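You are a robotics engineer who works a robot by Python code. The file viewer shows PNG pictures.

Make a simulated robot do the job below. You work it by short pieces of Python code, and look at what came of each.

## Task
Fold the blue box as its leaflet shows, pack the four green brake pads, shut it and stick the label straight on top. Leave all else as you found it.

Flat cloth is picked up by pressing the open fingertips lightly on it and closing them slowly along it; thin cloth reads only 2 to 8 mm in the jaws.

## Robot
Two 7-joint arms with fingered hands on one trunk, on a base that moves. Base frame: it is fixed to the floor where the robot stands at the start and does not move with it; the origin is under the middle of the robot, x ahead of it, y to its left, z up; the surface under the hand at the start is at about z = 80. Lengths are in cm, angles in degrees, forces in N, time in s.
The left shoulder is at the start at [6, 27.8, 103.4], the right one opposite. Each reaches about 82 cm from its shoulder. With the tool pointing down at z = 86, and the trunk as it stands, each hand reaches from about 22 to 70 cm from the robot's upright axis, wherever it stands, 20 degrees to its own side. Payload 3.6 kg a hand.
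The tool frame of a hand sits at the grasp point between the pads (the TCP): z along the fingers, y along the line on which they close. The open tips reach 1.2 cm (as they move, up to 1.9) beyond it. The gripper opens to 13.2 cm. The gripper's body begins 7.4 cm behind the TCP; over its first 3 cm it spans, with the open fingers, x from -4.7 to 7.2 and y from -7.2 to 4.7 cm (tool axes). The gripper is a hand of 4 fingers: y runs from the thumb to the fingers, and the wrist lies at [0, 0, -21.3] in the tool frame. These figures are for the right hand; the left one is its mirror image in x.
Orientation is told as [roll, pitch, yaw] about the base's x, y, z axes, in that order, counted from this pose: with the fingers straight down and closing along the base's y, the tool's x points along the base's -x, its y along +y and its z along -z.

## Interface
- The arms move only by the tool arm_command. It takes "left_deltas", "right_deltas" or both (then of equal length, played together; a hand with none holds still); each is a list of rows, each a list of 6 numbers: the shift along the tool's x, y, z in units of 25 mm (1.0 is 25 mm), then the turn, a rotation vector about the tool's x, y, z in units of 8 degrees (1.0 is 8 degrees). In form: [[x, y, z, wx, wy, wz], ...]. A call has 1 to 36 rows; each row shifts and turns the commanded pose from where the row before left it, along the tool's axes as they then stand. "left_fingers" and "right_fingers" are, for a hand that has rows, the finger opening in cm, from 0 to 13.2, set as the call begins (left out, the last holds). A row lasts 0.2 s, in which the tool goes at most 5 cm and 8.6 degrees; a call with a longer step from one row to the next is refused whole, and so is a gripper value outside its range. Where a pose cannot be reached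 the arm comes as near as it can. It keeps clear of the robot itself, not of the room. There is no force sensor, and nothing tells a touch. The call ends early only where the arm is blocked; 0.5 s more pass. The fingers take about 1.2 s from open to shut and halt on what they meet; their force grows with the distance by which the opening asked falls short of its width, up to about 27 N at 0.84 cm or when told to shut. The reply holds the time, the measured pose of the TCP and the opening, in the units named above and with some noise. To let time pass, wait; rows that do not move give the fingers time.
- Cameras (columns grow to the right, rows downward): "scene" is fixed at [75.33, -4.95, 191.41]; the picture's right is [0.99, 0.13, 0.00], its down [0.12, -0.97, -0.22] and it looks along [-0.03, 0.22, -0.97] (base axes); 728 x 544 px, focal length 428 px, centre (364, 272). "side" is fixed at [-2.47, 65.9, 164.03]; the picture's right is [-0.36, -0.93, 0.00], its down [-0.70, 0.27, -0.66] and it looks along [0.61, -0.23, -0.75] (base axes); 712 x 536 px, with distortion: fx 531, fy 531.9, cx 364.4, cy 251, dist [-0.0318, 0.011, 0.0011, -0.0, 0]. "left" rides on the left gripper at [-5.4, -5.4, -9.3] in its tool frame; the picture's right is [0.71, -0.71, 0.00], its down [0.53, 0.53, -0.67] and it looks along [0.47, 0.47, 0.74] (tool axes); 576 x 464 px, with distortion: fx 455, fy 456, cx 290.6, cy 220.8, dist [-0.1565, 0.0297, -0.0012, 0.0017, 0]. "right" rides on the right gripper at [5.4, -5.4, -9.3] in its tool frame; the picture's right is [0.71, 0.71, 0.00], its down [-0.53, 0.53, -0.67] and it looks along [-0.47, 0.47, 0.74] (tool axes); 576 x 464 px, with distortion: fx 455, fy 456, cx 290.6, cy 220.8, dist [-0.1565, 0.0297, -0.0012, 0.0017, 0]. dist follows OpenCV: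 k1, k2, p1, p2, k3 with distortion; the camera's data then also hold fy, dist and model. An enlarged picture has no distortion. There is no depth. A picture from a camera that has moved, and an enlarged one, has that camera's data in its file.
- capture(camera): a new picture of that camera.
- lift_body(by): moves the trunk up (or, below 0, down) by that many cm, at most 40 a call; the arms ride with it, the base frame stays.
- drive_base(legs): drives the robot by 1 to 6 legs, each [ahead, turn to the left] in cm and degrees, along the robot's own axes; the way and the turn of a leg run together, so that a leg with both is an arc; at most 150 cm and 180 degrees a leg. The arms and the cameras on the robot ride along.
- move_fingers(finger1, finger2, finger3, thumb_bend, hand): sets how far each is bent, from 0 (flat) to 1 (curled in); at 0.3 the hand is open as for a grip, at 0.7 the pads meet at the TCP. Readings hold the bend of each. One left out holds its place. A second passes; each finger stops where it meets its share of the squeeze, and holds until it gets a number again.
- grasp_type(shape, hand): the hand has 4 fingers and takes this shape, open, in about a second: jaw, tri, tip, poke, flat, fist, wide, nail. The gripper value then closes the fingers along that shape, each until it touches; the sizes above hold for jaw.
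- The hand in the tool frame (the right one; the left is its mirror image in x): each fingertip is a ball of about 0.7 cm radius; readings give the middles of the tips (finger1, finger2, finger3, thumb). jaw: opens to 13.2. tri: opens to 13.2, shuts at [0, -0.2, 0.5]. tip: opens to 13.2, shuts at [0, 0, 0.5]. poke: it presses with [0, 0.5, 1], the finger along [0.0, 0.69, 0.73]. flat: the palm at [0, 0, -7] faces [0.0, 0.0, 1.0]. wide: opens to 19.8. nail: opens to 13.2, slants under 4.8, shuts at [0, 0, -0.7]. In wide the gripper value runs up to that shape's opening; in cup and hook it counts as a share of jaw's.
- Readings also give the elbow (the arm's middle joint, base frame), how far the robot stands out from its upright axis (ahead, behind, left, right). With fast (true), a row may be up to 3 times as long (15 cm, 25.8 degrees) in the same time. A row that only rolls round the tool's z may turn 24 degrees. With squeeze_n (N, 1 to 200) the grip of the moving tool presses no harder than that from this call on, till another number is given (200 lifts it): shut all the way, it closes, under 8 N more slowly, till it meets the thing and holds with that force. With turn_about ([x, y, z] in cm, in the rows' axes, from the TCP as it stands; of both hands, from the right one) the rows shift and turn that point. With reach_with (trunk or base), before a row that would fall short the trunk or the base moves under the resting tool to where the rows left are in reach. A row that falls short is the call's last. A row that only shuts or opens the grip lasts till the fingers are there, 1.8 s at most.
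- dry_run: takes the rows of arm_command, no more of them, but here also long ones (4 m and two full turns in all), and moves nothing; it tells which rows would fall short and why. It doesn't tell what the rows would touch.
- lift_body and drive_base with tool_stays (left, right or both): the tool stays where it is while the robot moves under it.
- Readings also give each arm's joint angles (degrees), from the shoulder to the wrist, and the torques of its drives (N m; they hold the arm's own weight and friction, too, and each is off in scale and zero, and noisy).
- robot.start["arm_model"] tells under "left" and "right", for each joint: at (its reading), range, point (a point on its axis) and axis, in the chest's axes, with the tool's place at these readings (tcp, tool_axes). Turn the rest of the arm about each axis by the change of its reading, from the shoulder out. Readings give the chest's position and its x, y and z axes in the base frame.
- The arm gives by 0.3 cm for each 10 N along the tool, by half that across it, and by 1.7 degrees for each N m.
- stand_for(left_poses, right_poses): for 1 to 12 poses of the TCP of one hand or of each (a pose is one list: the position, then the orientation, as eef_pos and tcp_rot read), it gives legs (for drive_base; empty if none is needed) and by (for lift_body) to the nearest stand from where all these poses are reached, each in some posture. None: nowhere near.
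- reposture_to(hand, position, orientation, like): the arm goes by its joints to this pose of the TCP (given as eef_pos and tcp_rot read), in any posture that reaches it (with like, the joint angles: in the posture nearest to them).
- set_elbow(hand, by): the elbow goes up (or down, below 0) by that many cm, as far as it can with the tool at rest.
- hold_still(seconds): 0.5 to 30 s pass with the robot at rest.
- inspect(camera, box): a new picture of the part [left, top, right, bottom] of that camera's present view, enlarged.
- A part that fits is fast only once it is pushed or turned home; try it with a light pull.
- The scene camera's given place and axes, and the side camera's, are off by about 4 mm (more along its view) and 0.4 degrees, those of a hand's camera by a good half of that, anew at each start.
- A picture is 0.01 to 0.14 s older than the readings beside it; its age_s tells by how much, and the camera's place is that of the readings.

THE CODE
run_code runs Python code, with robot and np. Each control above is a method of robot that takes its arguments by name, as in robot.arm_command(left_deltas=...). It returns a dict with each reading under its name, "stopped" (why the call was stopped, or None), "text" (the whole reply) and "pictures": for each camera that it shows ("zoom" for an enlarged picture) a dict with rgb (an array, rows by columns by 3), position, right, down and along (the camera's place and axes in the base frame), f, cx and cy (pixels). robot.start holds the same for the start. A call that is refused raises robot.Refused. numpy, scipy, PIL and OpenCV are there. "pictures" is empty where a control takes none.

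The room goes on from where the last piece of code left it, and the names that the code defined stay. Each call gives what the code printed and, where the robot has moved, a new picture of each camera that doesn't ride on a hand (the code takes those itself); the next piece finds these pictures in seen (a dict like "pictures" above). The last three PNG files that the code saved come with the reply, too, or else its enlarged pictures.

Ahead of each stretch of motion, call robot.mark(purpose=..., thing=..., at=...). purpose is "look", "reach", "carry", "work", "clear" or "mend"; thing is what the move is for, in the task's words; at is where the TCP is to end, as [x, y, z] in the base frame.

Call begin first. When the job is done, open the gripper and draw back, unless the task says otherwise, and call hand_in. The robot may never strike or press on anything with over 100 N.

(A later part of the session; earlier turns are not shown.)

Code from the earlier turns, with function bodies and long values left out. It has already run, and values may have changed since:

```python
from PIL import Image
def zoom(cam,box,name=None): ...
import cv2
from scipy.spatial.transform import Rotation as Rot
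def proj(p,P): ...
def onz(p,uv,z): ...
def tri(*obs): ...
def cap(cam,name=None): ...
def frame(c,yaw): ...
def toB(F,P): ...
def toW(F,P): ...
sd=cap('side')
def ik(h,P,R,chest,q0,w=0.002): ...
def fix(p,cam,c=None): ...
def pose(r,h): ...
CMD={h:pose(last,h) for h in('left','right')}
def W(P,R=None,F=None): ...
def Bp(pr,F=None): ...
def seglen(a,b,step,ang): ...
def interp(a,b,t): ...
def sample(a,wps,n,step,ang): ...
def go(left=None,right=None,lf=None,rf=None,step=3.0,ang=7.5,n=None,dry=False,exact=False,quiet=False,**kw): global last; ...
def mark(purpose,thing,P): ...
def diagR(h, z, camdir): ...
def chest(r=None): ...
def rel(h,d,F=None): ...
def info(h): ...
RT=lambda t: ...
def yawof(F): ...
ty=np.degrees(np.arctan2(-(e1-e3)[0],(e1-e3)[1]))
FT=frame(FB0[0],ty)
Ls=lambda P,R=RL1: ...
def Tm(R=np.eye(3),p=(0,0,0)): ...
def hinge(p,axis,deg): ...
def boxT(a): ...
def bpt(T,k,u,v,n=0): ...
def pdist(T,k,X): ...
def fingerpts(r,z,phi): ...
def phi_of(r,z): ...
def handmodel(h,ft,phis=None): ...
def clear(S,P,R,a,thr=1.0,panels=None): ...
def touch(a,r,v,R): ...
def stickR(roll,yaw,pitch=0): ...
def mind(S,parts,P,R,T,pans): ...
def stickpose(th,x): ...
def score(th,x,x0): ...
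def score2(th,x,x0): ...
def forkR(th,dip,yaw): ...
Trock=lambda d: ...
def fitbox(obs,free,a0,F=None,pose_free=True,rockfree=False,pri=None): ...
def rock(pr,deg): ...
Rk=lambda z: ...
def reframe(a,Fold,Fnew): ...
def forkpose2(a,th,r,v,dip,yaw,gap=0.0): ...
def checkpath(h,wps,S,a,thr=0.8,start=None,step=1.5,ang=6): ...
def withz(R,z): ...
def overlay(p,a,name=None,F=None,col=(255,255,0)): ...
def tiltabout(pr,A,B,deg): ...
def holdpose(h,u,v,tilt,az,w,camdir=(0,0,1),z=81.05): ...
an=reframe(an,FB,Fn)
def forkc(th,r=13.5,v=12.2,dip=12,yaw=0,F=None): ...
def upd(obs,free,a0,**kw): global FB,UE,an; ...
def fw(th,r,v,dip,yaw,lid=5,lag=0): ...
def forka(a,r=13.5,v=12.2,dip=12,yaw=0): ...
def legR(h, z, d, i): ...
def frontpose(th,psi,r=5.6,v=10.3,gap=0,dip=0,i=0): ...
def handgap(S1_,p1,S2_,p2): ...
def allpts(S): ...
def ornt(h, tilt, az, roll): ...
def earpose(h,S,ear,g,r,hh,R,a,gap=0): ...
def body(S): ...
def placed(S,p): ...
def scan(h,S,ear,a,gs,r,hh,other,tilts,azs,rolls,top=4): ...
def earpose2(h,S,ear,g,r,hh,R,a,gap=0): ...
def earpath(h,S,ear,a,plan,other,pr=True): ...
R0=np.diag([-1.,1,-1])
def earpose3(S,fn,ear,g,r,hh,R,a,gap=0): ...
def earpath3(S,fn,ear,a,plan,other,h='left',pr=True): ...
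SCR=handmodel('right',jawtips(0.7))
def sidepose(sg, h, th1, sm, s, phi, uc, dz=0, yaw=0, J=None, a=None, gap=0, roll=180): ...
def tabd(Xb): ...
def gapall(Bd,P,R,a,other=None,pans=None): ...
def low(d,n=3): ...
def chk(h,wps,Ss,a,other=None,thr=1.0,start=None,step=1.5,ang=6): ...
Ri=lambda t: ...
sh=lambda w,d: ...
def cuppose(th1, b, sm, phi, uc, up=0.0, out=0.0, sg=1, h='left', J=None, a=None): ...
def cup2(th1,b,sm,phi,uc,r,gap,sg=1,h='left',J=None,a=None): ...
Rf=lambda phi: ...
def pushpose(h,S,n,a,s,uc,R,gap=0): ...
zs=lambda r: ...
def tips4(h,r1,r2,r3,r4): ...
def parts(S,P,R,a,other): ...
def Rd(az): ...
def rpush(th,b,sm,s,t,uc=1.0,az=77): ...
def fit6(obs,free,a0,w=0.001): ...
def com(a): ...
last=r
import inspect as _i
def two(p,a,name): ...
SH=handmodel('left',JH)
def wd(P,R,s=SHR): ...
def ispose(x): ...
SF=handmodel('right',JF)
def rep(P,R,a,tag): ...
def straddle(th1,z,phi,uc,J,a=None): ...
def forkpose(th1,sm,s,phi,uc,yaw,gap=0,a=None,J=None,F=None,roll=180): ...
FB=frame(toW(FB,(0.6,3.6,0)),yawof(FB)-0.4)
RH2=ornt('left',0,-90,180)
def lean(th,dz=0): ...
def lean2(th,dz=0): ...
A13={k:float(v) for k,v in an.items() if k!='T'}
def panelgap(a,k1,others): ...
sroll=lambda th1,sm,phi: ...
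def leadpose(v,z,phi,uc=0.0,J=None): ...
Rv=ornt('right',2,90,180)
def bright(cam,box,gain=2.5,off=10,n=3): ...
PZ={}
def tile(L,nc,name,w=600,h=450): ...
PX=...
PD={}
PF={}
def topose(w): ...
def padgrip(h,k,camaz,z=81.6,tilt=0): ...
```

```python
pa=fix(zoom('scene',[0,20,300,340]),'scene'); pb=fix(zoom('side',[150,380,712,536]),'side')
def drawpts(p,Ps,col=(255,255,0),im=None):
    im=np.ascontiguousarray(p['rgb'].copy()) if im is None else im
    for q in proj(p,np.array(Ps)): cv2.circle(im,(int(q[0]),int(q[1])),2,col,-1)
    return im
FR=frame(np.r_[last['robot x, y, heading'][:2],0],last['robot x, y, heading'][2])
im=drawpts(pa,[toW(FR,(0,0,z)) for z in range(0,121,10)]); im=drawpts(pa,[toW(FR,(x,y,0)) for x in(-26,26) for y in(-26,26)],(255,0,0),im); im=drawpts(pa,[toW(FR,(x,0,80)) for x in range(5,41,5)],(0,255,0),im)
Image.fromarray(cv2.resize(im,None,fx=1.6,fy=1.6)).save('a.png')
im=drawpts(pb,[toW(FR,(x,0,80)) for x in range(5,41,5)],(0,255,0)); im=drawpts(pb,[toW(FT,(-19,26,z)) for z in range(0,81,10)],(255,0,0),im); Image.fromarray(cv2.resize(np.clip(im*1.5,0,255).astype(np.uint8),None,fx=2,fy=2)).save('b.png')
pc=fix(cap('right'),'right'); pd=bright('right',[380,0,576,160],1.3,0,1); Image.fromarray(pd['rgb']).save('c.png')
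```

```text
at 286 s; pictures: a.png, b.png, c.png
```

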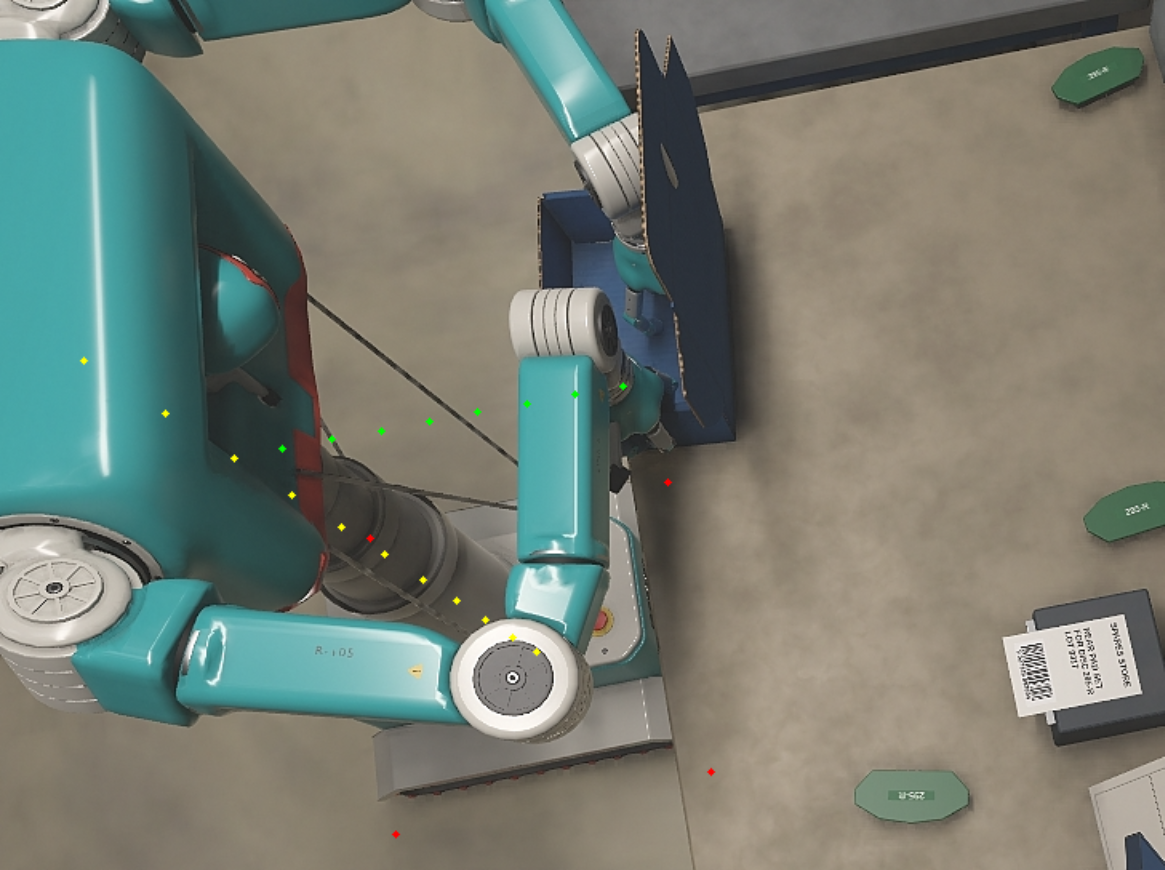

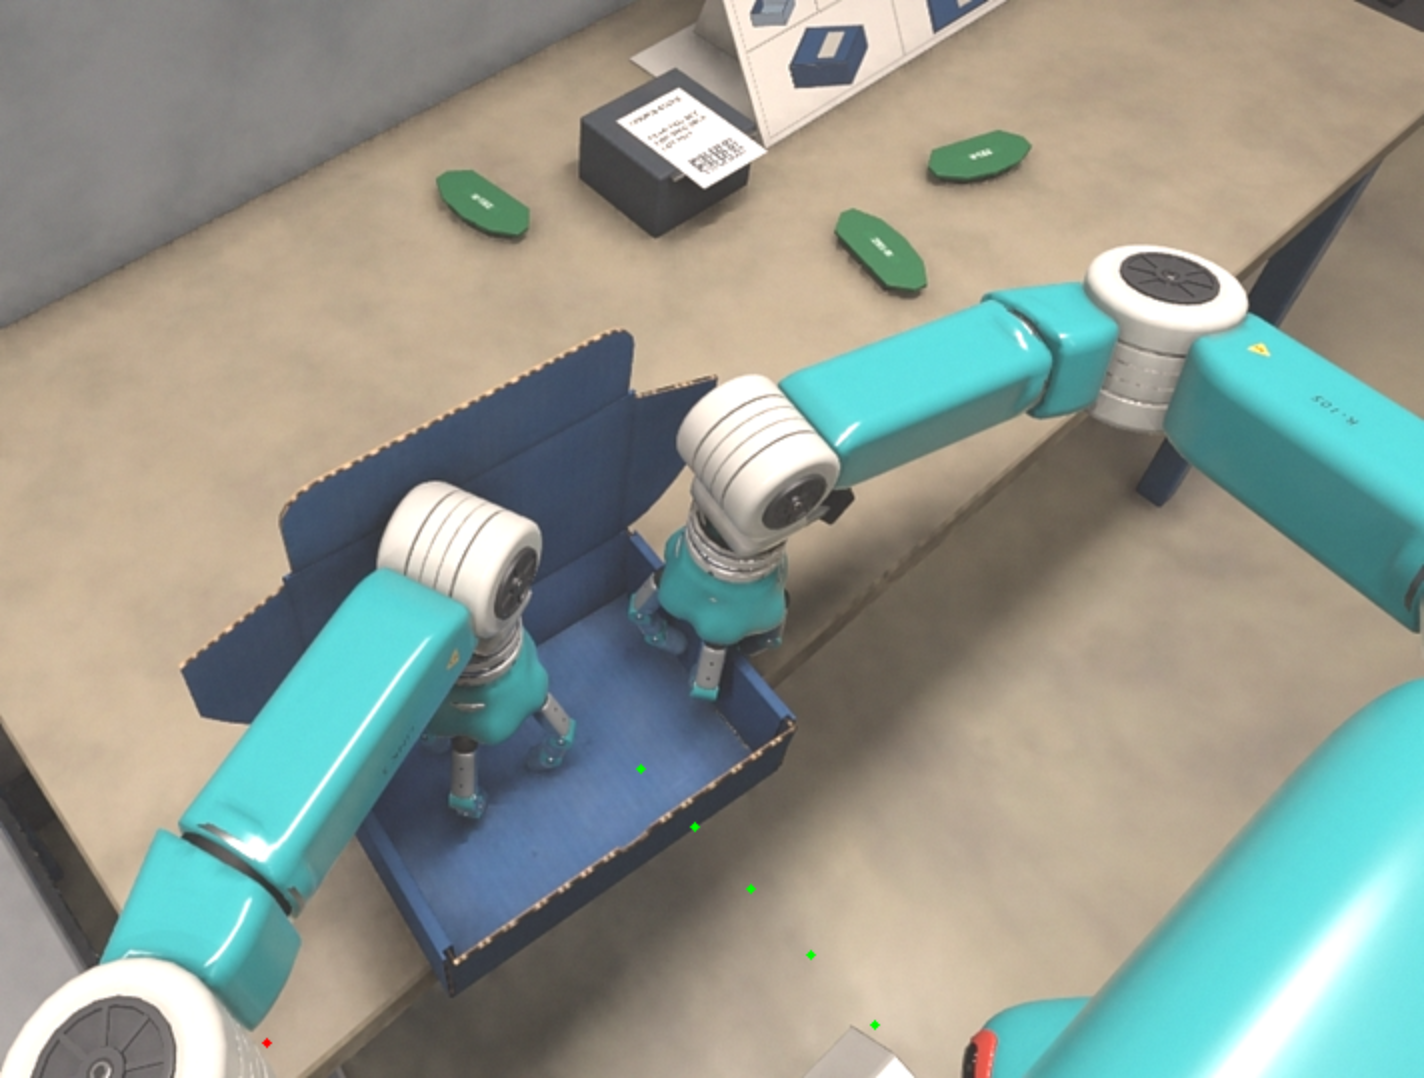

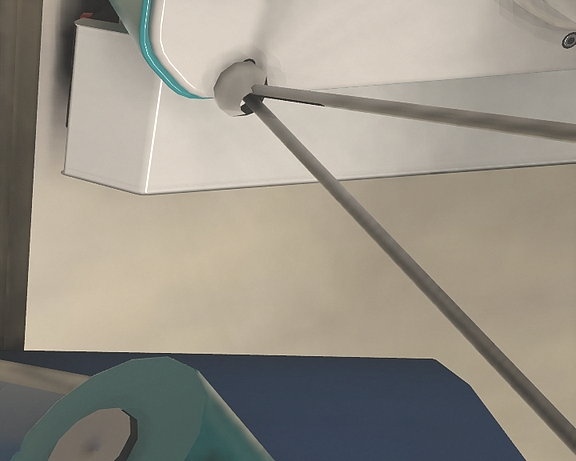

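```python
for z in (60,65,70,75,80,85,90):
    print(z,[toB(FR,onz(pa,np.array(q)/1.6,z))[:2].round(1).tolist() for q in ((290,228),(306,275),(326,480),(326,570),(305,600))])
for z in (0,10,15): print('base',z,[toB(FR,onz(pa,np.array(q)/1.6,z))[:2].round(1).tolist() for q in ((378,795),(672,742),(662,678),(625,460))])
print('leg foot',[toB(FT,onz(pb,np.array(q)/2,0)).round(1) for q in ((1137,488),(1160,505))],'thing',toB(FT,onz(pb,np.array((335,1070))/2,0)),toB(FR,onz(pb,np.array((853,1028))/2,10)))
pe=fix(cap('side'),'side'); print('bench right corner',toB(FT,onz(pe,(555,50),80)),toB(FT,onz(pe,(711,150),80)))
pf=bright('side',[180,470,340,536],3,5); im=drawpts(pf,[toW(FT,(-17,24,z)) for z in range(0,81,5)],(255,0,0)); Image.fromarray(im).save('a.png')
pg=bright('scene',[170,20,300,120],2.5,5); Image.fromarray(pg['rgb']).save('b.png')
ph=bright('side',[580,130,712,330],2,5); Image.fromarray(ph['rgb']).save('c.png')
```

```text
60 [[-3.4, 41.5], [-1.9, 34.4], [-1.4, 6.4], [-2.2, -5.0], [-4.9, -8.2]]
65 [[-0.7, 37.5], [0.8, 30.7], [1.2, 3.7], [0.4, -7.2], [-2.2, -10.3]]
70 [[2.0, 33.5], [3.4, 26.9], [3.8, 1.0], [3.1, -9.5], [0.6, -12.4]]
75 [[4.7, 29.5], [6.0, 23.2], [6.4, -1.6], [5.7, -11.7], [3.3, -14.5]]
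80 [[7.4, 25.4], [8.7, 19.4], [9.1, -4.3], [8.3, -13.9], [6.1, -16.7]]
85 [[10.1, 21.4], [11.3, 15.7], [11.7, -7.0], [11.0, -16.2], [8.8, -18.8]]
90 [[12.8, 17.4], [13.9, 11.9], [14.3, -9.6], [13.6, -18.4], [11.6, -20.9]]
base 0 [[-28.4, -18.9], [20.3, -19.7], [20.2, -8.6], [19.1, 31.7]]
base 10 [[-23.4, -21.2], [22.7, -22.0], [22.6, -11.5], [21.6, 26.7]]
base 15 [[-20.9, -22.4], [24.0, -23.2], [23.8, -12.9], [22.9, 24.2]]
leg foot [array([ -14.6, -115.8,    0. ]), array([ -18.6, -115.7,    0. ])] thing [-1.82 20.76  0.  ] [ 24.61 -21.68  10.  ]
bench right corner [  36.63 -121.42   80.  ] [ -19.92 -110.19   80.  ]
at 286 s; pictures: a.png, b.png, c.png
```

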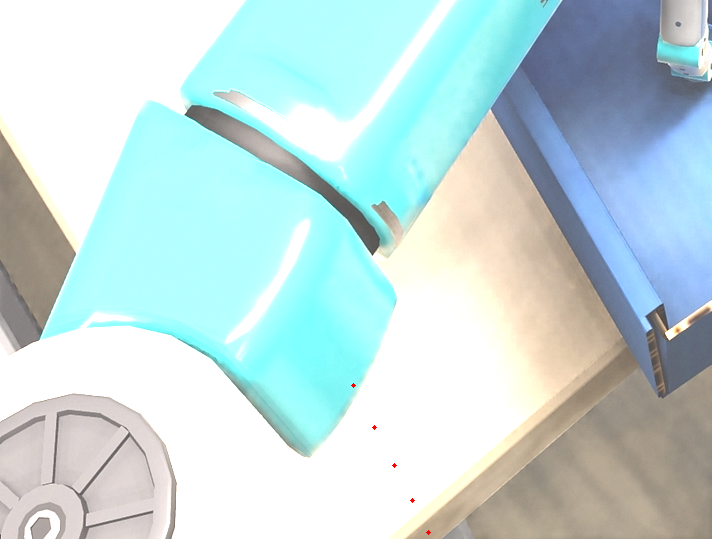

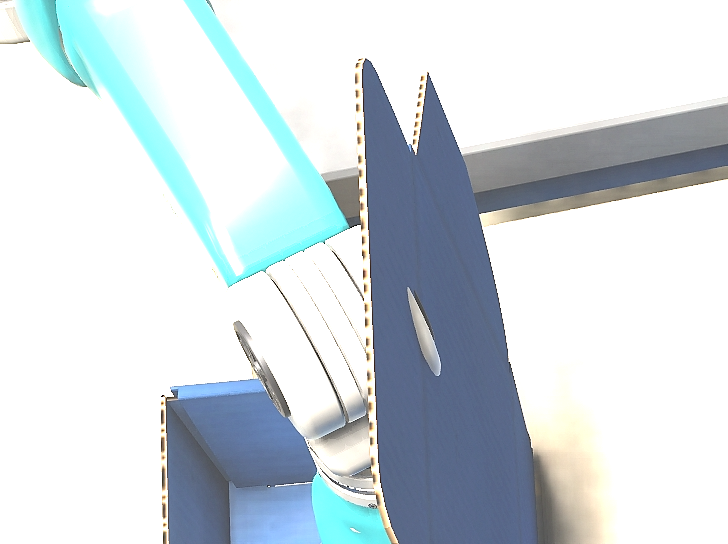

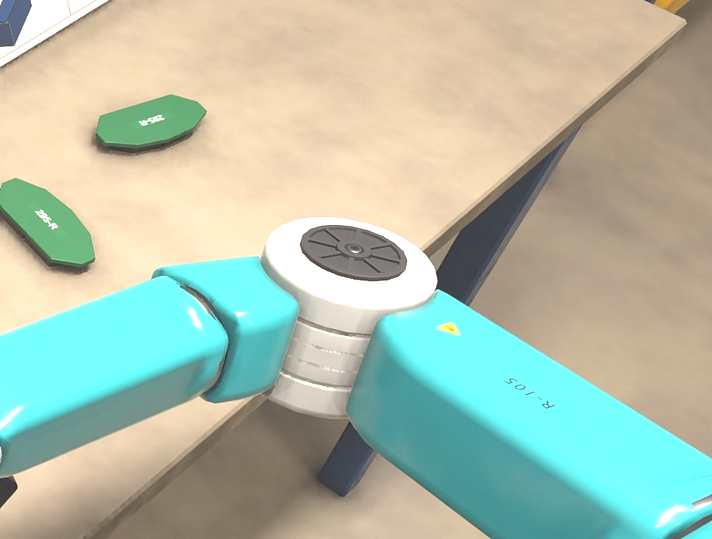

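```python
print('wall',[toB(FT,onz(PZ['L'][0],np.array(q)*(728/600,544/450),80)).round(1) for q in ((516,60),(598,340))],[toB(FT,onz(PZ['L'][1],np.array(q)*(712/600,539/450),80)).round(1) for q in ((8,186),(372,3))])
FBn=frame(toW(FT,(-2.0,-6.5,0)),ty)
Pg,Rg=Bp(pose(last,'right')); Pg[2]=84.2; Rg=Rv
def boxat(t):
    return frame(FB[0]+(FBn[0]-FB[0])*t,yawof(FB)+(yawof(FBn)-yawof(FB))*t)
sm_=lambda t:t*t*(3-2*t)
Rs=list(sample(CMD['right'],[W(Pg,Rg)],4,3,7.5))+[W(Pg,Rg)]*3; ts=[0]*7+[sm_(i/10) for i in range(1,11)]
Rs+=[W(Pg,Rg,boxat(t)) for t in ts[7:]]
def RV(h,camaz,F=FT,tilt=0,taz=0):
    a=np.radians(camaz); R=diagR(h,np.array([0,0,-1.]),(np.cos(a),np.sin(a),0)); t=np.radians(taz)
    return Rot.from_rotvec(np.radians(tilt)*np.array([np.sin(t),-np.cos(t),0])).as_matrix()@R
LH=W((-3,30,92),RV('left',95,tilt=8),FT)
Ls=list(sample(CMD['left'],[lean2(5,0.5),W((1.6,3.2,85.5),RH2),W((-0.5,4.5,90.5),RH2)],7,2.2,6))
Ls+=list(sample(Ls[-1],[W((-1.5,14,92.5),RH2),LH],10,3.5,7))
A14=dict(A13,back=87,lid=9,sideR=90,brR=88,inR=180,efR=90,ebR=90)
for l,r_,t in zip(Ls,Rs,ts):
    F=boxat(t); P,R=Bp(l,F); O=placed(SCR,Bp(r_,F)); d=gapall(allpts(SH),P,R,A14,O); d.pop('table'); print(toB(FT,l[0]).round(1),toB(FT,r_[0]).round(1),low(d,3))
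go(left=Ls,right=Rs,exact=True,dry=True);
```

```text
wall [array([42.3, 28. , 80. ]), array([42.4, 18. , 80. ])] [array([42.5, 27.7, 80. ]), array([42.4, 19.4, 80. ])]
[-14.1   5.8  81.6] [-18.7  -9.4  82.3] [(-3.97, 'lid'), (-3.94, 'tuck'), (-0.08, 'base')]
[-14.4   5.9  83.2] [-18.7  -9.4  83. ] [(-3.13, 'tuck'), (-2.81, 'lid'), (0.95, 'back')]
[-15.1   5.9  84.7] [-18.7  -9.5  83.6] [(-1.82, 'tuck'), (-0.8, 'lid'), (1.85, 'back')]
[-15.7   6.2  86.1] [-18.6  -9.5  84.2] [(-0.88, 'tuck'), (0.94, 'lid'), (3.05, 'back')]
[-16.2   6.6  87.6] [-18.6  -9.5  84.2] [(-0.42, 'tuck'), (1.6, 'lid'), (4.13, 'back')]
[-16.8   7.1  89. ] [-18.6  -9.5  84.2] [(0.08, 'tuck'), (2.06, 'lid'), (4.47, 'wingL')]
[-17.4   7.5  90.5] [-18.6  -9.5  84.2] [(0.88, 'tuck'), (2.52, 'lid'), (4.59, 'wingL')]
[-17.4  10.3  91.1] [-18.2  -9.8  84.2] [(1.75, 'tuck'), (2.81, 'brL'), (2.81, 'inL')]
[-17.3  13.2  91.7] [-16.9 -10.5  84.2] [(2.74, 'brL'), (2.74, 'sideL'), (2.88, 'inL')]
[-17.3  16.   92.3] [-15.  -11.6  84.2] [(3.28, 'brL'), (3.28, 'sideL'), (3.29, 'inL')]
[-15.9  18.3  92.5] [-12.8 -12.9  84.2] [(4.69, 'brL'), (4.69, 'sideL'), (5.02, 'efL')]
[-13.8  20.3  92.4] [-10.3 -14.3  84.2] [(7.22, 'brL'), (7.22, 'sideL'), (7.62, 'efL')]
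[-11.6  22.2  92.3] [ -7.8 -15.7  84.2] [(8.96, 'wingL'), (10.18, 'brL'), (10.18, 'sideL')]
[-9.5 24.2 92.2] [ -5.6 -17.   84.2] [(10.35, 'wingL'), (13.21, 'brL'), (13.21, 'sideL')]
[-7.3 26.1 92.2] [ -3.7 -18.1  84.2] [(12.04, 'wingL'), (16.0, 'brL'), (16.0, 'sideL')]
[-5.2 28.1 92.1] [ -2.4 -18.8  84.2] [(13.69, 'wingL'), (18.38, 'brL'), (18.38, 'sideL')]
[-3. 30. 92.] [ -2.  -19.   84.2] [(15.1, 'wingL'), (20.3, 'brL'), (20.3, 'sideL')]
17 rows; every row is in reach
left fingertips at the last pose, as now bent (base frame): [[33.1, 83.8, 91.5], [35.0, 79.7, 91.5], [38.9, 81.6, 92.2], [37.2, 85.7, 92.1]]
right fingertips at the last pose, as now bent (base frame): [[53.0, 36.1, 84.1], [51.6, 37.6, 84.3], [54.1, 38.4, 84.3], [53.8, 36.6, 84.2]]
at 286 s; pictures: scene, side
```

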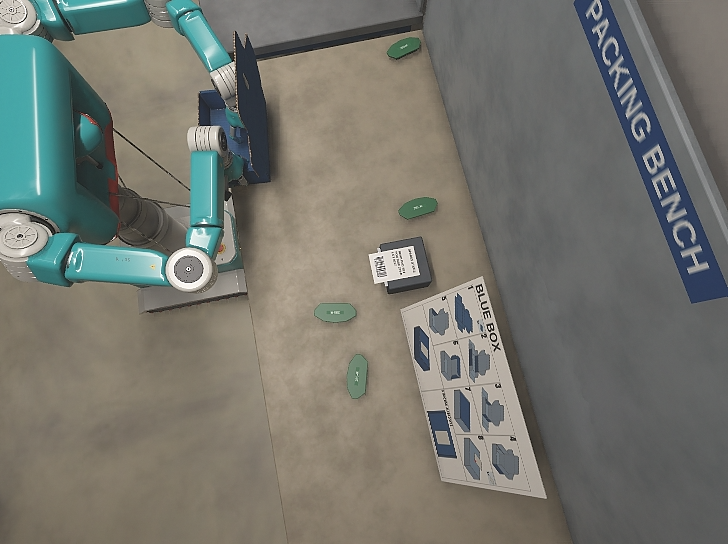

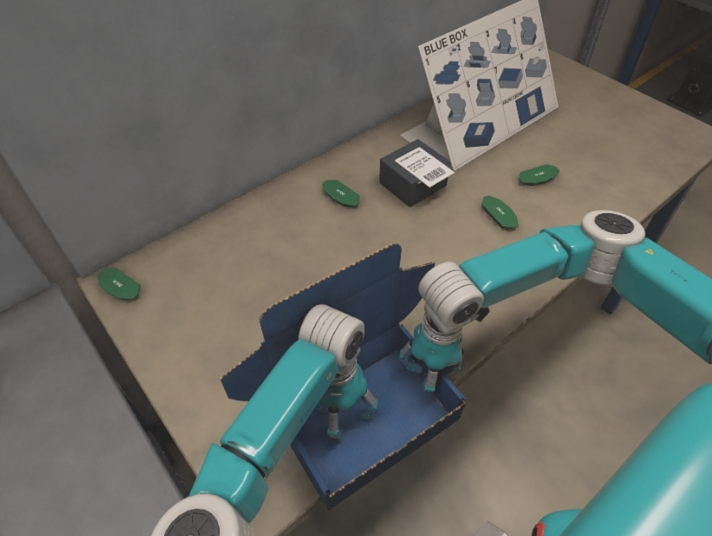

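```python
mark('carry','blue box onto the bench',Rs[-1][0])
go(left=Ls,right=Rs,exact=True); info('right')
FBprev=FB; FB=FBn
p1=fix(zoom('side',[290,190,520,420]),'side'); two(p1,A14,'o1.png')
p2=fix(zoom('scene',[230,70,380,250]),'scene'); two(p2,A14,'o2.png')
```

```text
left B [11.33 28.34 92.31] err [-0.05 -0.06  0.31] ang 0.2 w 4.94 q [78, 59, -58, 81, -96, 93, 88]
right B [ 17.93 -20.16  84.19] err [ 0.3   0.09 -0.01] ang 0.4 w 2.04 q [80, 32, -61, 60, 80, -92, -95]
right tips [[17.49, -20.56, 84.09], [16.43, -18.94, 84.08], [19.12, -18.75, 84.08], [18.45, -20.54, 83.99]] tool [[0.59, 0.09, 0.09], [-0.01, 1.93, 0.14], [-1.85, -0.04, 0.15], [-0.03, -0.65, 0.19]] tq [14.82, 5.58, 3.79, 2.69, 0.17, -0.02, 0.0]
at 290 s; pictures: scene, side, o1.png, o2.png
```

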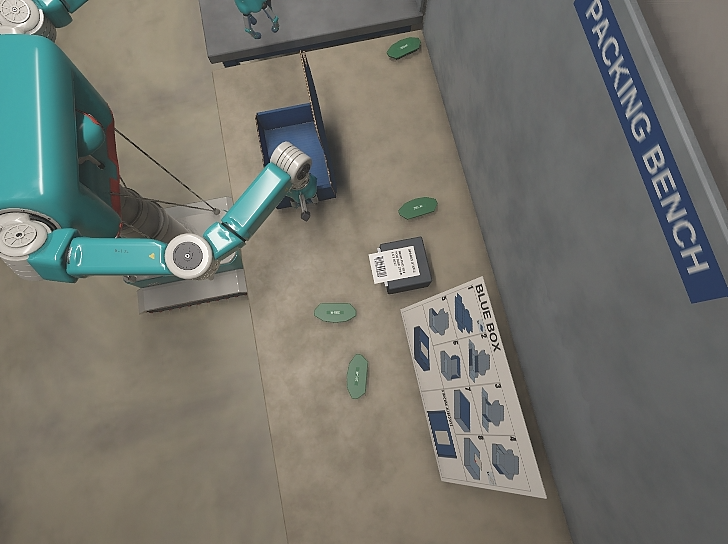

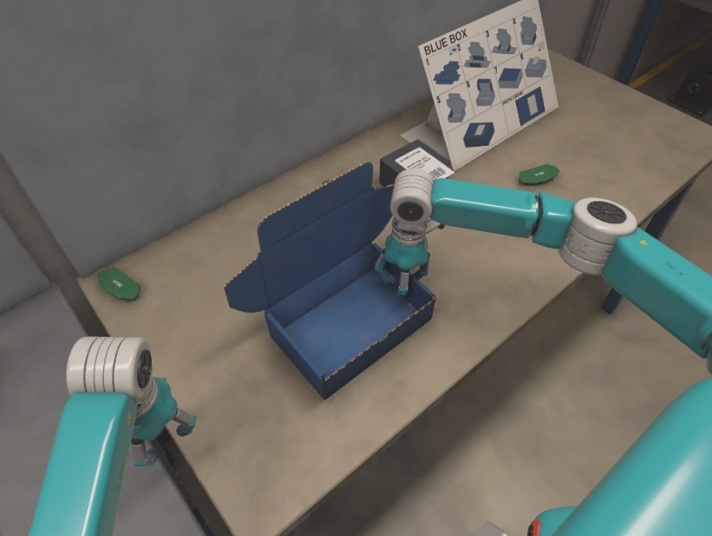

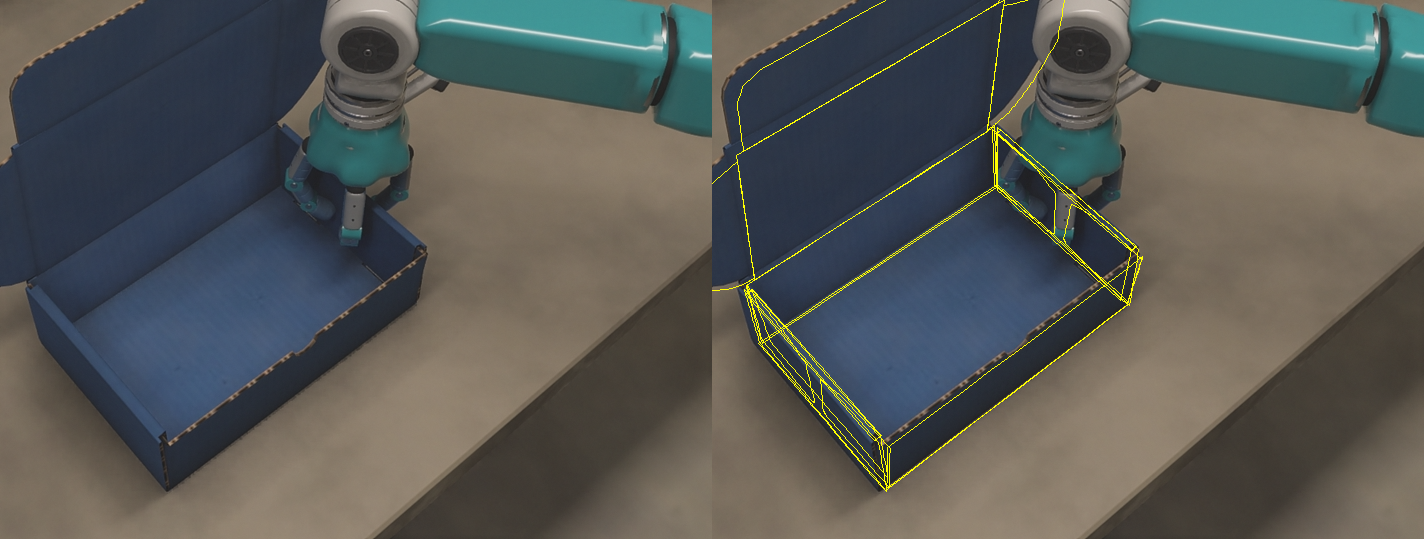

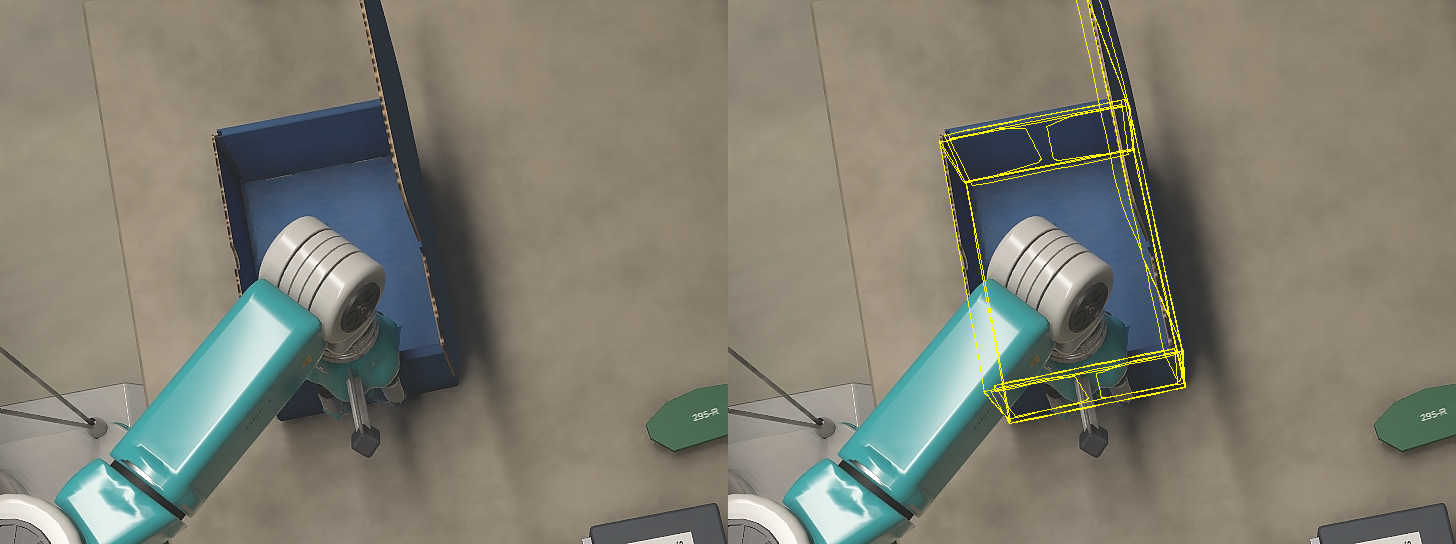

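```python
mark('clear','blue box: right wall',rel('right',(0,0.3,2.5))[0])
c=CMD['right']; go(right=[c,c,sh(c,(0,0.2,0.3)),sh(c,(0,0.3,1.2)),sh(c,(0,0.3,2.5))],exact=True,rf=6); info('right')
u,v=proj(sd,toW(FB,(-4.28,-11.87,80.3))); pb=bright('side',[int(u-22),int(v-22),int(u+28),int(v+16)],2.2); Image.fromarray(pb['rgb']).save('b.png')
p1=fix(zoom('side',[250,230,450,410],'a.png'),'side')
p2=fix(zoom('scene',[245,90,345,215],'c.png'),'scene')
```

```text
left B [-1.06 36.44 92.31] err [-0.06 -0.06  0.31] ang 0.2 w 4.94 q [78, 59, -58, 81, -96, 93, 88]
right B [  0.24 -12.25  86.77] err [ 0.2  -0.    0.07] ang 0.3 w 6.11 q [83, 34, -62, 60, 82, -94, -94]
right tips [[-2.38, -14.8, 86.28], [-2.35, -9.6, 86.34], [2.8, -9.63, 86.34], [2.87, -14.92, 86.26]] tool [[3.67, 0.03, 0.41], [-0.02, 3.7, 0.5], [-3.65, 0.04, 0.51], [0.04, -3.76, 0.44]] tq [14.84, 4.34, 3.89, 2.69, 0.18, 0.04, -0.1]
at 293 s; pictures: scene, side, b.png, a.png, c.png
```

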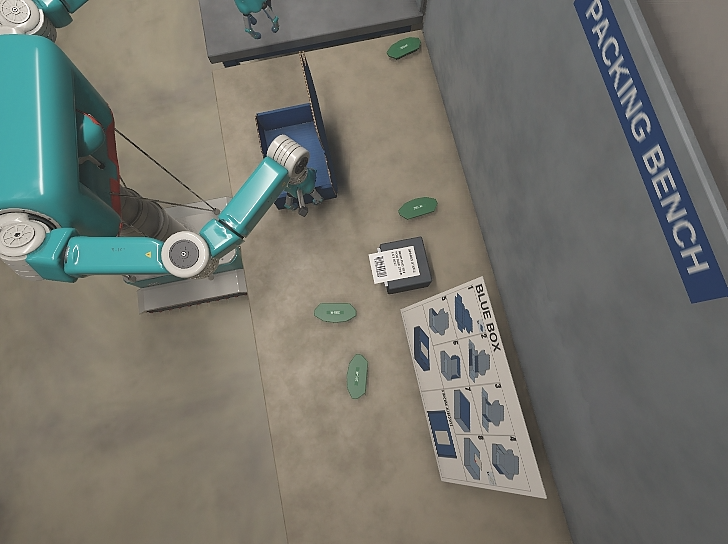

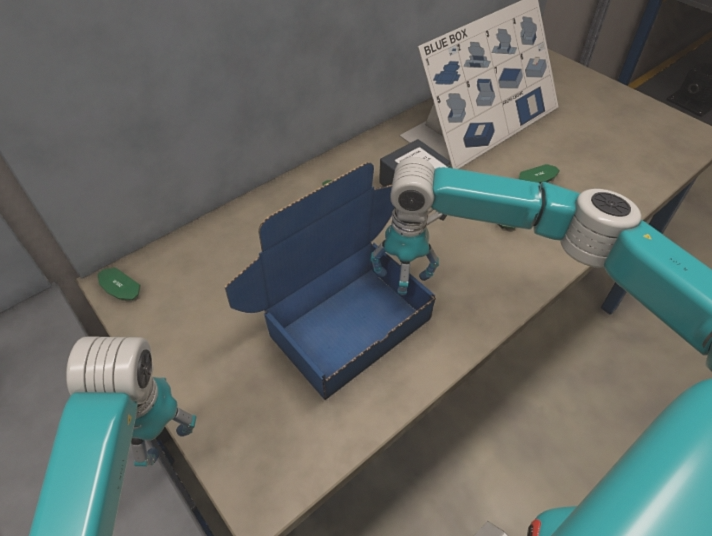

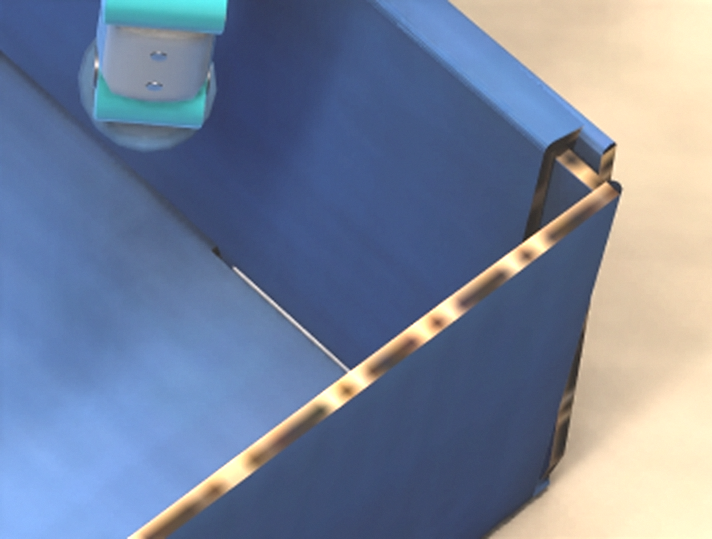

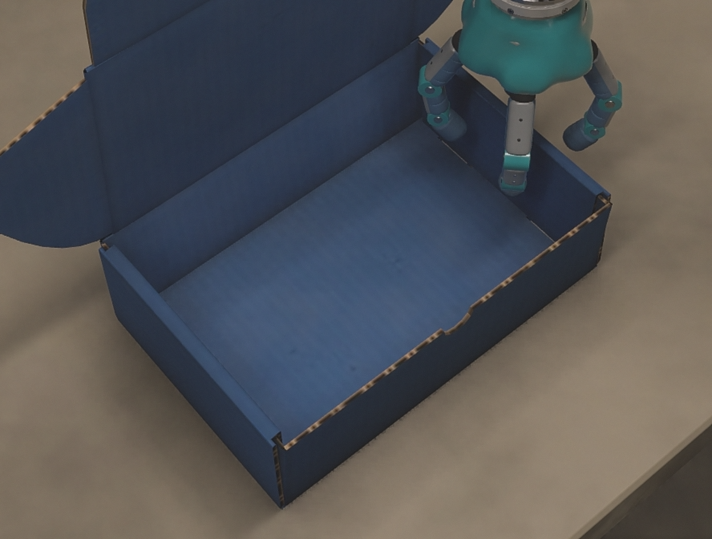

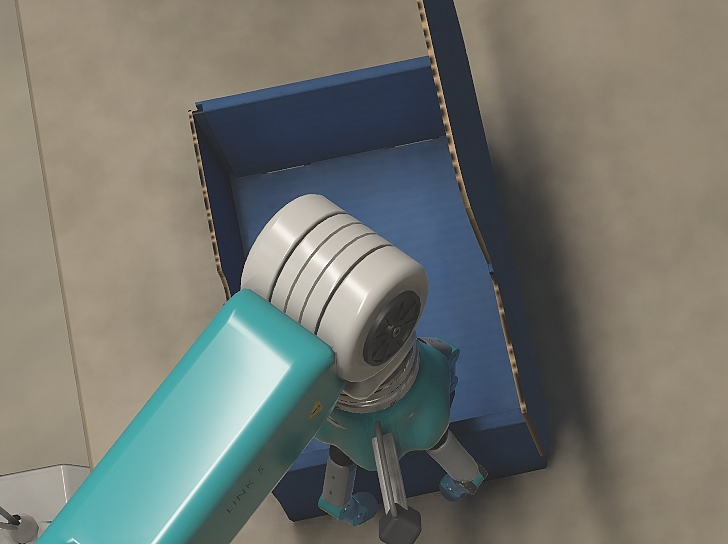

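```python
obs=[(p1,'front',-15.45,12.2,(284,448)),(p1,'sideL',-8.15,12.42,(280,505)),(p1,'sideL',-8.15,19.95,(274,439)),(p1,'sideL',8.15,19.95,(99,250)),(p1,'front',-15.45,-12.2,(608,203)),(p1,'sideR',-8.15,-19.95,(608,195)),(p1,'back',15.62,-12.2,(421,39)),(p1,'lid',31.4,11.43,(86,69)),
(p2,'front',-15.45,12.2,(191,112)),(p2,'sideL',-8.15,19.95,(196,104)),(p2,'sideR',-8.15,-12.42,(291,519)),(p2,'sideR',8.15,-12.42,(546,467)),(p2,'lid',31.4,-11.43,(490,270)),(p2,'wingR',22.65,-17.9,(539,455))]
upd(obs,['back','lid','front','sideL','sideR'],dict(A14,sideR=88.6,inR=178,wingR=1))
A15={k:float(v) for k,v in an.items() if k!='T'}
p=fix(cap('right'),'right'); two(p,A15,'a.png'); uv=proj(p,toW(FB,np.array([(-4.28,11.87,80.3),(4.28,11.87,80.3)]))); print(uv)
q=bright('right',[int(uv[0][0]-45),int(uv[0][1]-20),int(uv[0][0]+45),int(uv[0][1]+20)],2.5); Image.fromarray(cv2.resize(q['rgb'],None,fx=2,fy=2)).save('b.png')
```

```text
pose [0.31 0.21 0.13] rock 0.0 {'back': np.float64(87.4), 'lid': np.float64(7.0), 'front': np.float64(85.1), 'sideL': np.float64(88.9), 'sideR': np.float64(88.2)} res [0.07 0.2  0.26 0.17 0.13 0.01 0.13 0.17 0.13 0.18 0.11 0.13 0.27 0.12]
in table frame [-1.69 -6.29  0.  ] yaw 0.1 edge [array([-19.96, -19.66,   0.  ]), array([-19.9 ,   6.34,   0.  ]), array([-19.84,  32.34,   0.  ])] robot [-59.34   5.35   0.  ]
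[[345.98 390.35]
 [230.91 390.49]]
at 293 s; pictures: a.png, b.png
```

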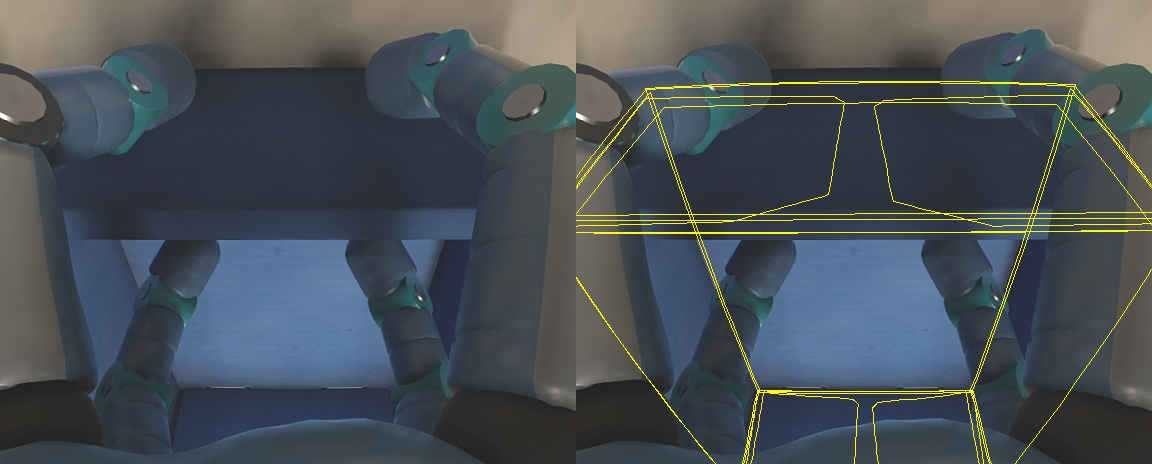

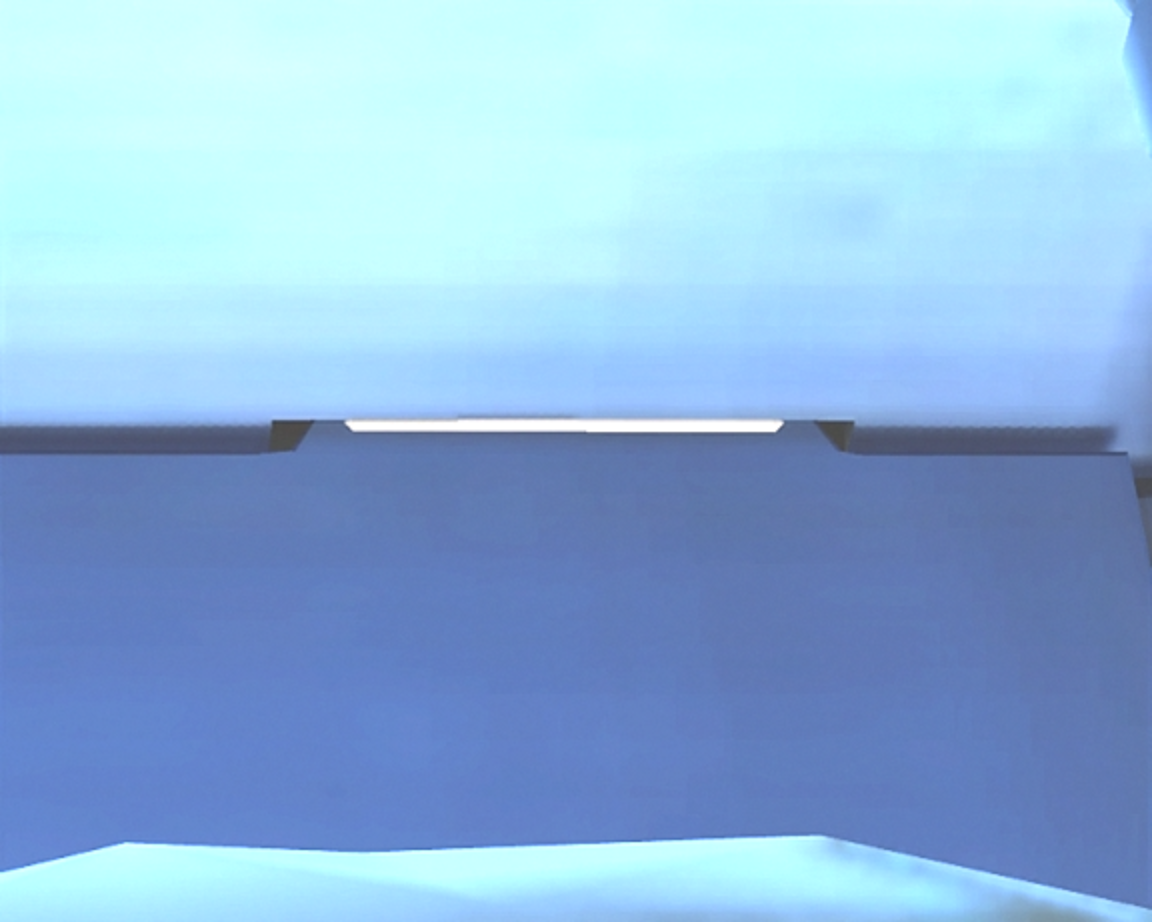

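```python
def chest_at(u,v,hd,dz=0):
    c=chest(); x,y,h0=last['robot x, y, heading']; Q=Rot.from_euler('z',hd+ty-h0,degrees=True).as_matrix(); o=toW(FT,(u,v,0))
    return (Q@(c[0]-(x,y,0))+o+(0,0,dz),Q@c[1])
def arc(u,v,hd,s,th):
    t=np.radians(th); ch=s*(np.sin(t/2)/(t/2) if th else 1); a=np.radians(hd)+t/2; return u+ch*np.cos(a),v+ch*np.sin(a),hd+th
def trk(h,wps,chs,q,start):
    for w in wps:
        n=int(np.ceil(seglen(start,w,4,10)))or 1; em=0
        for k in range(1,n+1):
            b=interp(start,w,k/n); q,e,pts=ik(h,b[0],b[1],chs,q); em=max(em,e)
        start=w; print(h,toB(FT,w[0]).round(1),'q',np.round(q),'err %.1f'%em,'sh',toB(FT,pts[1]).round(),'elbow',toB(FT,pts[3]).round(),'wrist',toB(FT,pts[5]).round(),'d %.1f'%np.linalg.norm(pts[5]-pts[1]))
    return q
u0,v0,_=toB(FT,np.r_[last['robot x, y, heading'][:2],0]); h0=last['robot x, y, heading'][2]-ty
q=np.array(last['left_joint angles'])
for t in np.linspace(0.2,1,5):
    st=arc(u0,v0,h0,20*t,-45*t); q=trk('left',[CMD['left']],chest_at(*st),q,CMD['left'])
print(st); C1=chest_at(*st)
def padgrip(h,k,camaz,z=81.65,tilt=0,dx=0): return W((dx,-0.05,z),RV(h,camaz,tilt=tilt),PF[k])
gL=padgrip('left','L',90,tilt=4); q=trk('left',[W((18,27,90),RV('left',100,tilt=12),FT),sh(gL,(-1,0,4)),gL],C1,q,CMD['left'])
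```

```text
left [-3. 30. 92.] q [ 68.  82. -56. 104. -90.  87.  97.] err 0.0 sh [-47.  25. 108.] elbow [-28.  49. 111.] wrist [ -6.  30. 113.] d 41.7
left [-3. 30. 92.] q [ 62. 108. -60. 121. -82.  74. 100.] err 0.0 sh [-39.  22. 108.] elbow [-27.  49. 118.] wrist [ -6.  30. 113.] d 34.6
left [-3. 30. 92.] q [ 63. 135. -74. 134. -76.  61.  93.] err 0.0 sh [-32.  18. 108.] elbow [-28.  45. 123.] wrist [ -6.  30. 113.] d 29.0
left [-3. 30. 92.] q [ 70. 147. -90. 135. -79.  64.  89.] err 4.9 sh [-25.  13. 108.] elbow [-24.  41. 123.] wrist [ -1.  27. 112.] d 28.2
left [-3. 30. 92.] q [-58. 147. -90. 135.  79.  73. -82.] err 5.1 sh [-22.   9. 108.] elbow [  5.  13. 124.] wrist [ -9.  35. 111.] d 28.6
(np.float64(-43.146899099049534), np.float64(-8.816440471962519), np.float64(-45.8955722359274))
left [18. 27. 90.] q [ 43. 142. -87. 111. -56.  40.  70.] err 6.6 sh [-20.   7. 108.] elbow [-10.  30. 127.] wrist [ 14.  27. 111.] d 38.9
left [34.1 22.8 85.6] q [ 47. 104. -74.  61. -62.  68.  72.] err 0.0 sh [-20.   7. 108.] elbow [  5.  25. 114.] wrist [ 33.  22. 107.] d 54.6
left [35.1 22.8 81.6] q [ 45.  99. -75.  56. -61.  65.  70.] err 0.0 sh [-20.   7. 108.] elbow [  6.  24. 112.] wrist [ 34.  22. 103.] d 55.8
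at 293 s; pictures: none, as the robot has not moved
```

```python
FR=frame(np.r_[last['robot x, y, heading'][:2],0],last['robot x, y, heading'][2])
s1=arc(u0,v0,h0,9,-8); s2=arc(*s1,10.5,-32); print(s1,s2)
Fs=lambda s:frame(toW(FT,(s[0],s[1],0)),ty+s[2])
hl=W(*Bp(CMD['left'],FR),Fs(s1)); q=np.array(last['left_joint angles'])
for t in np.linspace(0.25,1,4): q=trk('left',[hl],chest_at(*arc(*s1,10.5*t,-32*t)),q,hl)
q=trk('left',[sh(gL,(-1,0,4)),gL],chest_at(*s2),q,hl)
RP=W((33,-41,93),RV('right',-105,tilt=6),FR)
wR=[rel('right',(-0.8,-0.3,4.0)),rel('right',(-5,-5,6.0)),RP]
chk('right',wR,[SF],A15,None,thr=1.0); trk('right',wR,chest(),np.array(last['right_joint angles']),CMD['right'])
mark('clear','blue box',RP[0])
go(right=wR,step=4.0);
```

```text
(np.float64(-52.07456499740029), np.float64(-1.844882845125135), np.float64(-8.895572235927407)) (np.float64(-42.673566940125276), np.float64(-6.207797848293897), np.float64(-40.8955722359274))
left [ 9.7 20.9 92. ] q [ 70.  78. -56.  99. -91.  89.  96.] err 0.0 sh [-36.  23. 108.] elbow [-13.  43. 111.] wrist [  7.  21. 113.] d 43.5
left [ 9.7 20.9 92. ] q [ 62.  99. -56. 113. -84.  80.  99.] err 0.0 sh [-31.  20. 108.] elbow [-12.  44. 115.] wrist [  7.  21. 113.] d 37.8
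left [ 9.7 20.9 92. ] q [ 60. 121. -65. 125. -78.  67.  96.] err 0.0 sh [-25.  16. 108.] elbow [-12.  41. 121.] wrist [  7.  21. 113.] d 33.0
left [ 9.7 20.9 92. ] q [ 62. 142. -79. 133. -74.  58.  88.] err 0.0 sh [-21.  11. 108.] elbow [-14.  37. 124.] wrist [  7.  21. 113.] d 29.5
left [34.1 22.8 85.6] q [ 62.  97. -79.  62. -71.  72.  79.] err 0.0 sh [-21.  11. 108.] elbow [  5.  29. 113.] wrist [ 33.  22. 107.] d 54.4
left [35.1 22.8 81.6] q [ 58.  92. -79.  57. -69.  68.  76.] err 0.0 sh [-21.  12. 108.] elbow [  6.  27. 111.] wrist [ 34.  22. 103.] d 55.6
right worst (1.26, 'brR')
right [ -2.8 -19.   90.7] q [ 85.  36. -60.  63.  84. -97. -92.] err 0.0 sh [-56. -29. 109.] elbow [-26. -37. 108.] wrist [ -3. -20. 112.] d 54.1
right [ -6.9 -23.8  92.7] q [  81.   48.  -57.   81.   88. -100.  -87.] err 0.0 sh [-56. -29. 109.] elbow [-28. -43. 108.] wrist [ -7. -25. 114.] d 49.6
right [-28.7 -42.6  93. ] q [ 56. 110. -48. 133. 103. -76. -78.] err 0.0 sh [-56. -29. 108.] elbow [-55. -59. 118.] wrist [-31. -43. 114.] d 29.4
left B [-1.28 36.19 92.34] err [-0.05 -0.11  0.34] ang 0.3 w 4.94 q [78, 59, -58, 81, -96, 92, 88]
right B [-27.16 -36.17  93.18] err [-0.09  0.06  0.18] ang 0.3 w 6.11 q [50, 110, -42, 133, 103, -76, -78]
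at 296 s; pictures: scene, side
```

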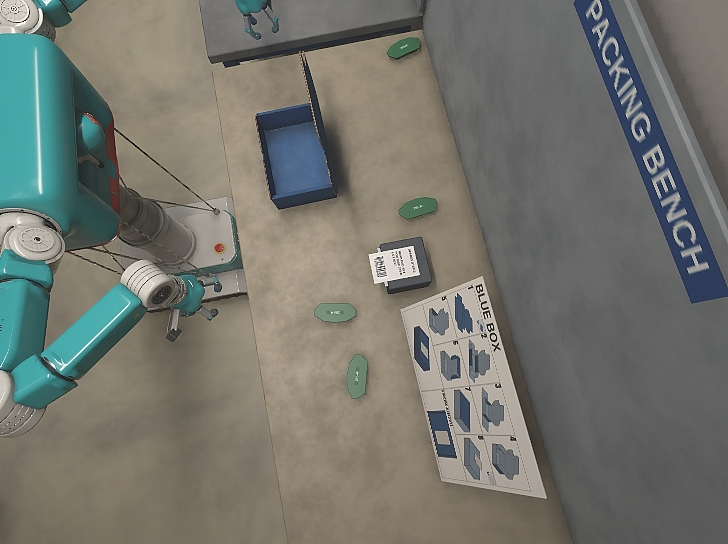

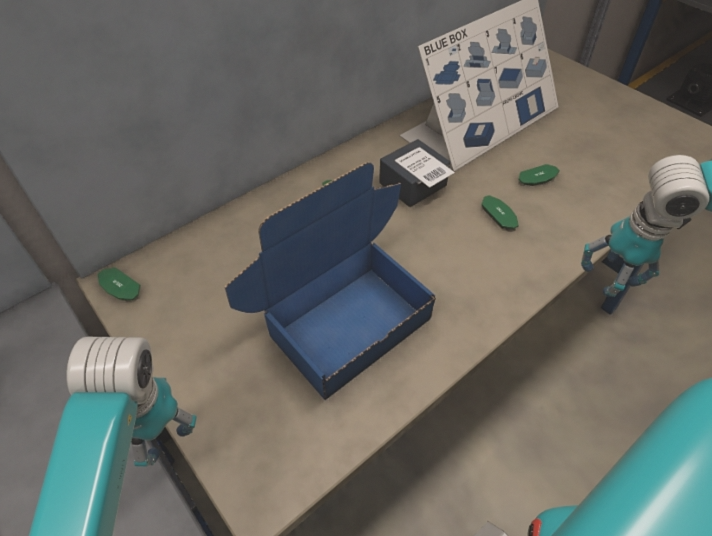

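```python
def stand(): 
    x,y,h=last['robot x, y, heading']; p=toB(FT,np.array([x,y,0.])); return round(float(p[0]),1),round(float(p[1]),1),round(float(h-ty),1)
def drive(legs,**kw):
    global last
    r=robot.drive_base(legs=legs,**kw); last=r
    for h in('left','right'): CMD[h]=pose(r,h)
    print('stopped',r.get('stopped'),'stand',stand(),'L',toB(FT,CMD['left'][0]).round(1),np.round(r['left_joint angles']),'R',toB(FT,CMD['right'][0]).round(1),np.round(r['right_joint angles']),'chest z',r['chest position'][2]); print(r['text'].split('\n')[:2]); return r
mark('reach','far left brake pad',gL[0])
r=drive([[9,-8]])
if not r.get('stopped'): r=drive([[10.3,-26]],tool_stays='left')
```

```text
stopped None stand (-52.1, -1.4, -8.7) L [ 9.5 21.1 92.3] [ 78.  59. -58.  81. -96.  92.  88.] R [-25.8 -46.9  93.1] [ 50. 110. -42. 133. 103. -76. -78.] chest z 107.35
['time: 297.3', 'left_eef_pos: [50.67, 78.52, 92.32]']
stopped None stand (-41.5, -4.0, -34.8) L [ 9.8 20.8 92.4] [ 50. 131. -59. 134. -74.  60.  98.] R [-39.1 -57.8  93.3] [ 48. 114. -43. 131. 104. -73. -83.] chest z 107.35
['time: 302.0', 'left_eef_pos: [51.01, 78.29, 92.44]']
at 302 s; pictures: scene, side
```

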